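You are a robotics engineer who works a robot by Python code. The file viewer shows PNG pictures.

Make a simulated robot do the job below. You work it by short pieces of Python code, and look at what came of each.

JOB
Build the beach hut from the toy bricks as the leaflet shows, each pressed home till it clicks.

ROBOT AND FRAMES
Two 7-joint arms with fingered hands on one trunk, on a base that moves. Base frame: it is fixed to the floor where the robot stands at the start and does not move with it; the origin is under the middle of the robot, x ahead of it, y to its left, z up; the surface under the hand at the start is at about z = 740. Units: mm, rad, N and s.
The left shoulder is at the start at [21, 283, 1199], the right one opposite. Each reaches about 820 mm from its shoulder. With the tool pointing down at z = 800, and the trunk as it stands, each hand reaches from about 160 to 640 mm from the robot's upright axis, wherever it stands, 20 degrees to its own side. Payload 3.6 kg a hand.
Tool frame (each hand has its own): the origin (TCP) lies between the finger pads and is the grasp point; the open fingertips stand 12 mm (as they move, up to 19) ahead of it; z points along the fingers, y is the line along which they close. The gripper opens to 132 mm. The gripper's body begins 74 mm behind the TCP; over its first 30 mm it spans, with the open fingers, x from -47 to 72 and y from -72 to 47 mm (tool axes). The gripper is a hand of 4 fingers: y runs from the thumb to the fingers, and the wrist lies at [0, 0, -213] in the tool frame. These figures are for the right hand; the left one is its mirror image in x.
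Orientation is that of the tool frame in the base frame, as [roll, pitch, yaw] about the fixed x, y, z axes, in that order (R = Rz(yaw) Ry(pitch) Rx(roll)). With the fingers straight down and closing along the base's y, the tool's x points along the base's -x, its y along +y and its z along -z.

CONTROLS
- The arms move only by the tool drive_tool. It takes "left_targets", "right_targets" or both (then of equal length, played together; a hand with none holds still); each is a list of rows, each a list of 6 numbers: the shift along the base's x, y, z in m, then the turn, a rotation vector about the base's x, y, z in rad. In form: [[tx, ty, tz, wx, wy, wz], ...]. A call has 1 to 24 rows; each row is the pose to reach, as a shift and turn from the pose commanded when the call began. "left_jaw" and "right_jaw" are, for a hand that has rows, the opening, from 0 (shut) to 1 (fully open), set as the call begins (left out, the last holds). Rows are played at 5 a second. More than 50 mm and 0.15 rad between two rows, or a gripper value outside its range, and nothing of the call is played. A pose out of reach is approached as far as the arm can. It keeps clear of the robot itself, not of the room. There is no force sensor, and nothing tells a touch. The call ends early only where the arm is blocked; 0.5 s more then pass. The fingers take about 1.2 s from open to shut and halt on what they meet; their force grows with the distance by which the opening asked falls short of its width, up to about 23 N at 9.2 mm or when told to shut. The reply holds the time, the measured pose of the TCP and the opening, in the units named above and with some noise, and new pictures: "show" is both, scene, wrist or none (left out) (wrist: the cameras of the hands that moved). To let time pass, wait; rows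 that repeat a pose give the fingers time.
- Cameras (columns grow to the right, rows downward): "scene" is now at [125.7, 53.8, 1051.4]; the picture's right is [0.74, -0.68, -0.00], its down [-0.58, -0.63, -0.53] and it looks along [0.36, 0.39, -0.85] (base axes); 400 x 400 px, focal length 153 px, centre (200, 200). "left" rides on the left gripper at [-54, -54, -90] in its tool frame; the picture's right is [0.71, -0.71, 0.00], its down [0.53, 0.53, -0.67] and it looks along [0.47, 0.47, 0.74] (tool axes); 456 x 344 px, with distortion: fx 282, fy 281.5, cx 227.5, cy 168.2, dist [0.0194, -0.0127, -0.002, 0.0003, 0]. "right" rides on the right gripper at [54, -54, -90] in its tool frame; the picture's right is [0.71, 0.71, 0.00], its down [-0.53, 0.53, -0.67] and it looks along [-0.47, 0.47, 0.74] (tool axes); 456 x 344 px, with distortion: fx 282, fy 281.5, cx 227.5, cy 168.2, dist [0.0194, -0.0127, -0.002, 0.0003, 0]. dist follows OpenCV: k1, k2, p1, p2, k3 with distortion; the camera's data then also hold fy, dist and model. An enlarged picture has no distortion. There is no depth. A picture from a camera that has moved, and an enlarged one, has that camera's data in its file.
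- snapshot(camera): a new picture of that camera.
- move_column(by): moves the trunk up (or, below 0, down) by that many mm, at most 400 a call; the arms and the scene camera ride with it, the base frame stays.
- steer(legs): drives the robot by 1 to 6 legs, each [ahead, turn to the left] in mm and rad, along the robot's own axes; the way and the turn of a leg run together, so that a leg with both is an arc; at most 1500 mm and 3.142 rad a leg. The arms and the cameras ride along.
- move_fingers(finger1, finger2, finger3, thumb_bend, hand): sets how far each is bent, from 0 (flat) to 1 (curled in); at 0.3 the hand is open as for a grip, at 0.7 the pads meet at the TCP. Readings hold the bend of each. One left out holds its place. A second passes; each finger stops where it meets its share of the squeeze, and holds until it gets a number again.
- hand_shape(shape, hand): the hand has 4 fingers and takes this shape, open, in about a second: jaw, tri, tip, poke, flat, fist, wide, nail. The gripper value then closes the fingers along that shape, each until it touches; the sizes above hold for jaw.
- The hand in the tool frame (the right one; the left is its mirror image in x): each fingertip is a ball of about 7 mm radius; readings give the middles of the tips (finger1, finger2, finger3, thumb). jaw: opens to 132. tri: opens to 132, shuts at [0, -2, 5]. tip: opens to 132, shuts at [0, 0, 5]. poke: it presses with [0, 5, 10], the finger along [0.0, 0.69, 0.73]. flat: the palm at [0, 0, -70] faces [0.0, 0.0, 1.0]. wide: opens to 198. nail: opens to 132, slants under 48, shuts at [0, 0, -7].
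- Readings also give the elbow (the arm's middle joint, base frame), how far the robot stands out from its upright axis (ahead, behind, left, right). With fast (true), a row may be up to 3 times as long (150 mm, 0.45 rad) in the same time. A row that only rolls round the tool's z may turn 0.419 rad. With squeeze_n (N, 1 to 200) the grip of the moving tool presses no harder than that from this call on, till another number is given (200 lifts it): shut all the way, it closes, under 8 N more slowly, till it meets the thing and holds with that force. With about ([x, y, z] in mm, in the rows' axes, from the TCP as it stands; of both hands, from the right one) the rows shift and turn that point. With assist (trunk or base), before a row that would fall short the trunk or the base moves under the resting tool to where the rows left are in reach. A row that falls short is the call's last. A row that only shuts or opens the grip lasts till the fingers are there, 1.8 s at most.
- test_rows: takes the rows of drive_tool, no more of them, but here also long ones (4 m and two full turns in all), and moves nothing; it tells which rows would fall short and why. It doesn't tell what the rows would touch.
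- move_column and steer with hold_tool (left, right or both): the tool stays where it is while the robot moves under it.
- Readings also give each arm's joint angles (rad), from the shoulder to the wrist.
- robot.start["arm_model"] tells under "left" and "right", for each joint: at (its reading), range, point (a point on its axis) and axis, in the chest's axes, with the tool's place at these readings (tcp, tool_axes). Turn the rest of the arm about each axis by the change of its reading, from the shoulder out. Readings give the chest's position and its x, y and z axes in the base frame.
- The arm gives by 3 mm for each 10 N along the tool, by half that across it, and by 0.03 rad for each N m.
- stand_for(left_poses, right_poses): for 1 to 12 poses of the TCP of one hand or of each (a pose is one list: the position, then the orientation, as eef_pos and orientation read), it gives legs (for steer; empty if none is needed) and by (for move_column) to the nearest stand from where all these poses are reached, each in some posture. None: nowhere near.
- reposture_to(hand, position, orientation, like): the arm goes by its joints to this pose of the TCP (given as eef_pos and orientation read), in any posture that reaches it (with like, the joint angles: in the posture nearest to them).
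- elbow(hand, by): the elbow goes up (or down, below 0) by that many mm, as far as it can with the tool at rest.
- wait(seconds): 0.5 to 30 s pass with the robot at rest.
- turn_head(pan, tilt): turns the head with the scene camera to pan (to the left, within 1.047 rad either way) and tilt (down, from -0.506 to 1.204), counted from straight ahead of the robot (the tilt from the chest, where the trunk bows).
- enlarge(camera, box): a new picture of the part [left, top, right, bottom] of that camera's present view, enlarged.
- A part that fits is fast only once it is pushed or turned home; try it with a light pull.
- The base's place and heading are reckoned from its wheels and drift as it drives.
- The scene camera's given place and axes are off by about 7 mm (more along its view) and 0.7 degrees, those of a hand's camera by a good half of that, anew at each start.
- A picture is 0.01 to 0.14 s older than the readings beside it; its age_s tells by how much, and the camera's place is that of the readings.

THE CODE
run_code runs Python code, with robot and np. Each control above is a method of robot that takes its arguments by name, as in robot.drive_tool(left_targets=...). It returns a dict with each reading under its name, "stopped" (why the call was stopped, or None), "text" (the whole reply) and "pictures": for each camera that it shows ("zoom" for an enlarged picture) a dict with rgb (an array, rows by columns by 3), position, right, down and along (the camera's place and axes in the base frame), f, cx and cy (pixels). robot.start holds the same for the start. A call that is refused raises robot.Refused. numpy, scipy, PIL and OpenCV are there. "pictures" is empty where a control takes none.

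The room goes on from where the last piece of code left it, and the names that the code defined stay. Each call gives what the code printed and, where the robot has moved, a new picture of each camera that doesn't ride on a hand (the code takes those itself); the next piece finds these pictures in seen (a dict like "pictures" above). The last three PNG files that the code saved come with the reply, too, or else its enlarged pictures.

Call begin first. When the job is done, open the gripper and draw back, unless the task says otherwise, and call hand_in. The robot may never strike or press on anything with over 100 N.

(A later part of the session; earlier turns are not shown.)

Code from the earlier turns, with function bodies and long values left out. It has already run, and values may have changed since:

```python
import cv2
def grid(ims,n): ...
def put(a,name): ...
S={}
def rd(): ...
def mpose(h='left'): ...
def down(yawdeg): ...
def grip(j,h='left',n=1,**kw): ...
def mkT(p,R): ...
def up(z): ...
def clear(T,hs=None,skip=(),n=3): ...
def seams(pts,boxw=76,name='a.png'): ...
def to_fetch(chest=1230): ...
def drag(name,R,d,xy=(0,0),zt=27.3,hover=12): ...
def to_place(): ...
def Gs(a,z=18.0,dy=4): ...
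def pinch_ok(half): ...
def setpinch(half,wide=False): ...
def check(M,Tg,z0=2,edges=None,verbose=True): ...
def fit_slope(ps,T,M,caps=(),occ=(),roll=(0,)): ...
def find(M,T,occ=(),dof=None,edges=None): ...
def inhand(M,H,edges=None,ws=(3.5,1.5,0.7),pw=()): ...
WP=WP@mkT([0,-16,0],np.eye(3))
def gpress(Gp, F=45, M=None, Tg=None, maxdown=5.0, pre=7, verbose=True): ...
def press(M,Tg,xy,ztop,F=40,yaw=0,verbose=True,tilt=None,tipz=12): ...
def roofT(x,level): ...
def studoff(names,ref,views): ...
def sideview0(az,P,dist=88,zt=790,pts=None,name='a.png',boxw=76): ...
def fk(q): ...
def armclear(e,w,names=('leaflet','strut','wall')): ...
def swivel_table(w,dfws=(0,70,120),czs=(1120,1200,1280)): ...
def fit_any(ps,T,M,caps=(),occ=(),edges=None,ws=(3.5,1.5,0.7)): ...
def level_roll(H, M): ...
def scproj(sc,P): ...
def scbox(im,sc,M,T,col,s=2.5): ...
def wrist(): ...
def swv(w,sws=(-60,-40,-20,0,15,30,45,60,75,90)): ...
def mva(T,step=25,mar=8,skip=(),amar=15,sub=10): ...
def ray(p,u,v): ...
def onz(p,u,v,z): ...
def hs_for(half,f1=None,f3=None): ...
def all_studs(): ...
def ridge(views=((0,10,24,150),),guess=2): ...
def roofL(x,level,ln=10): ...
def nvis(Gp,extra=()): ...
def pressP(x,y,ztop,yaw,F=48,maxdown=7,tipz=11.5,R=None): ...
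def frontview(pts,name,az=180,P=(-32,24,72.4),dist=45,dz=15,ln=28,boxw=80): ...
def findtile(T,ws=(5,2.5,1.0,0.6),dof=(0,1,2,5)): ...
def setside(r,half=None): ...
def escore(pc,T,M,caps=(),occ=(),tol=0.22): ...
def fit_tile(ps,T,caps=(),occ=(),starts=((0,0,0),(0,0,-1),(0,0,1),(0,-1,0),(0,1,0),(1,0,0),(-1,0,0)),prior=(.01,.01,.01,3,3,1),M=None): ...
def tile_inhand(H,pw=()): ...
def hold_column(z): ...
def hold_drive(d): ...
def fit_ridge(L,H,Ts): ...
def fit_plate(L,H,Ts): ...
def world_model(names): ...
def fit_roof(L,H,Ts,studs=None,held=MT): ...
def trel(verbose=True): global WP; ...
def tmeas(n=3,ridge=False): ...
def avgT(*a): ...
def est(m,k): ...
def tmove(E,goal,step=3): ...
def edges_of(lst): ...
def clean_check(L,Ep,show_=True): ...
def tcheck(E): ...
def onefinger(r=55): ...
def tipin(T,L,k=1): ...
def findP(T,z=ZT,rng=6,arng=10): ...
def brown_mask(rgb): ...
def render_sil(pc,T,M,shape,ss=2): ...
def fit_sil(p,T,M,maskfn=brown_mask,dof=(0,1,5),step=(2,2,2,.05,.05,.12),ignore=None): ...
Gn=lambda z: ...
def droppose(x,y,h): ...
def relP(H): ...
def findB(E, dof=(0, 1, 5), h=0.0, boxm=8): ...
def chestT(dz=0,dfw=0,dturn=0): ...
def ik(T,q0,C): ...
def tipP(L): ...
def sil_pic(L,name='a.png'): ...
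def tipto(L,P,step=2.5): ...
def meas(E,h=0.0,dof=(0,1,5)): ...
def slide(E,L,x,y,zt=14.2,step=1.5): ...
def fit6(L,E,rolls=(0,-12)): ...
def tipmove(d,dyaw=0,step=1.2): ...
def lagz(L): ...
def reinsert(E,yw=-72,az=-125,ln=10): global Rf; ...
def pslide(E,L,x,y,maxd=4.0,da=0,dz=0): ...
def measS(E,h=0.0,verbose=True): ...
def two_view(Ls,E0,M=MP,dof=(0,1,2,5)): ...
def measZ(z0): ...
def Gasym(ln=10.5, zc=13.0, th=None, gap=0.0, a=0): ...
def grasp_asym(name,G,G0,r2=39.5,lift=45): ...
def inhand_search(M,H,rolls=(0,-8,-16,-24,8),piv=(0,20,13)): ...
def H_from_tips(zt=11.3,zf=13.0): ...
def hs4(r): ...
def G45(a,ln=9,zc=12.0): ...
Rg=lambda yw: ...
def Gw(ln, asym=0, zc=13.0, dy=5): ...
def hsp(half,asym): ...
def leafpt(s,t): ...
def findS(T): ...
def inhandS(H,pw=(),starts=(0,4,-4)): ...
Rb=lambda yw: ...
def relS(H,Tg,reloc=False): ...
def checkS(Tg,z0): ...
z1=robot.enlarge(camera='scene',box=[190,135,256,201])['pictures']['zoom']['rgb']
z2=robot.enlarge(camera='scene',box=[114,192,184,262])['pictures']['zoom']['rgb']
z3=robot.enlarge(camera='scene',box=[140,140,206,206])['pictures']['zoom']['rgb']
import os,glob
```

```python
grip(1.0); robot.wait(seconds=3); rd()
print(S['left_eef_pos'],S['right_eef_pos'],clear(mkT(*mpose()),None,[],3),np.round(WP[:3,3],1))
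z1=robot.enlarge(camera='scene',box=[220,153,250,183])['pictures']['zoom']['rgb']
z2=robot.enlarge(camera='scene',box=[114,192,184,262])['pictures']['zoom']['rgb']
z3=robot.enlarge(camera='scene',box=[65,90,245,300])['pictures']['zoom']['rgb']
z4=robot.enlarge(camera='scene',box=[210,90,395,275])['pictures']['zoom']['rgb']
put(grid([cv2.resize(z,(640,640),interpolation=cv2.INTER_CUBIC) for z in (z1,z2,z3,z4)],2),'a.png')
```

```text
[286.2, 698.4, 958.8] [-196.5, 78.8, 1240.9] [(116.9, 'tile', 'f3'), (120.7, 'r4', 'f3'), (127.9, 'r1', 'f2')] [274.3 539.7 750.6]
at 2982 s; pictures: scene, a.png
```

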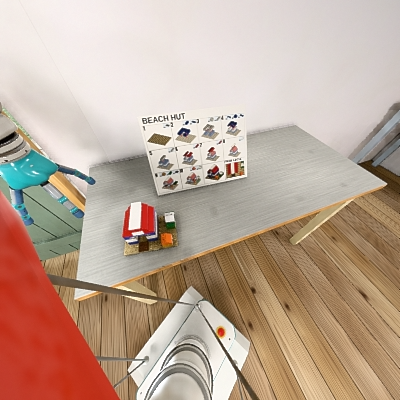

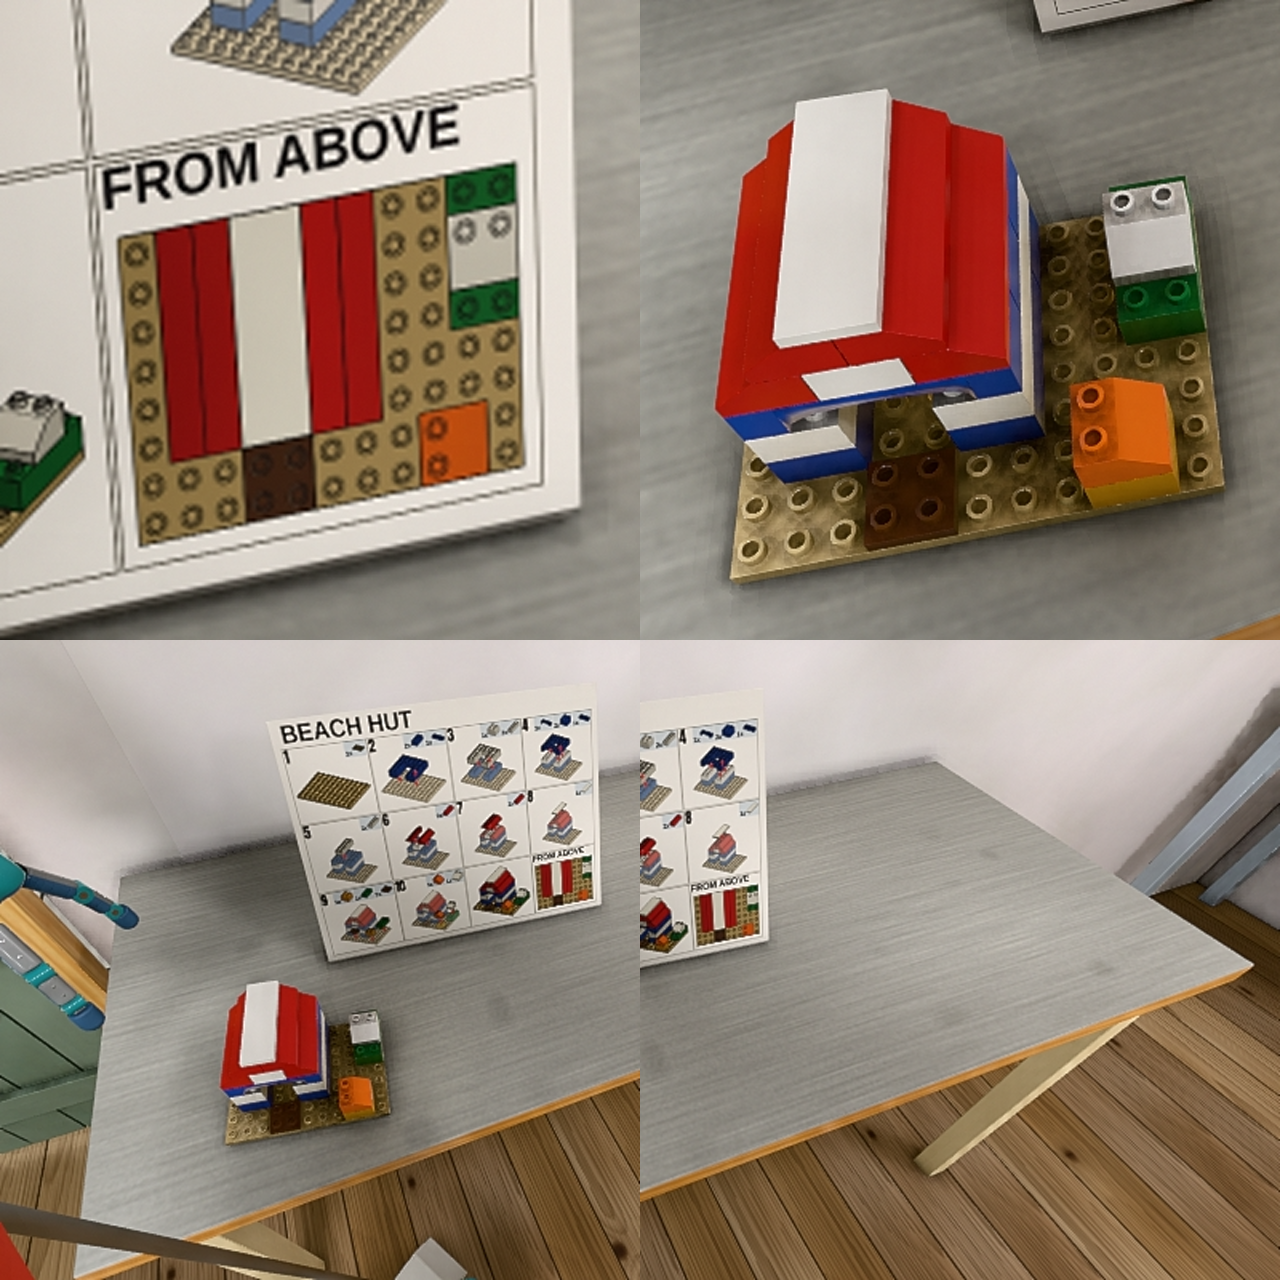

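Request:
hand_in()

```text
Handed in.
```

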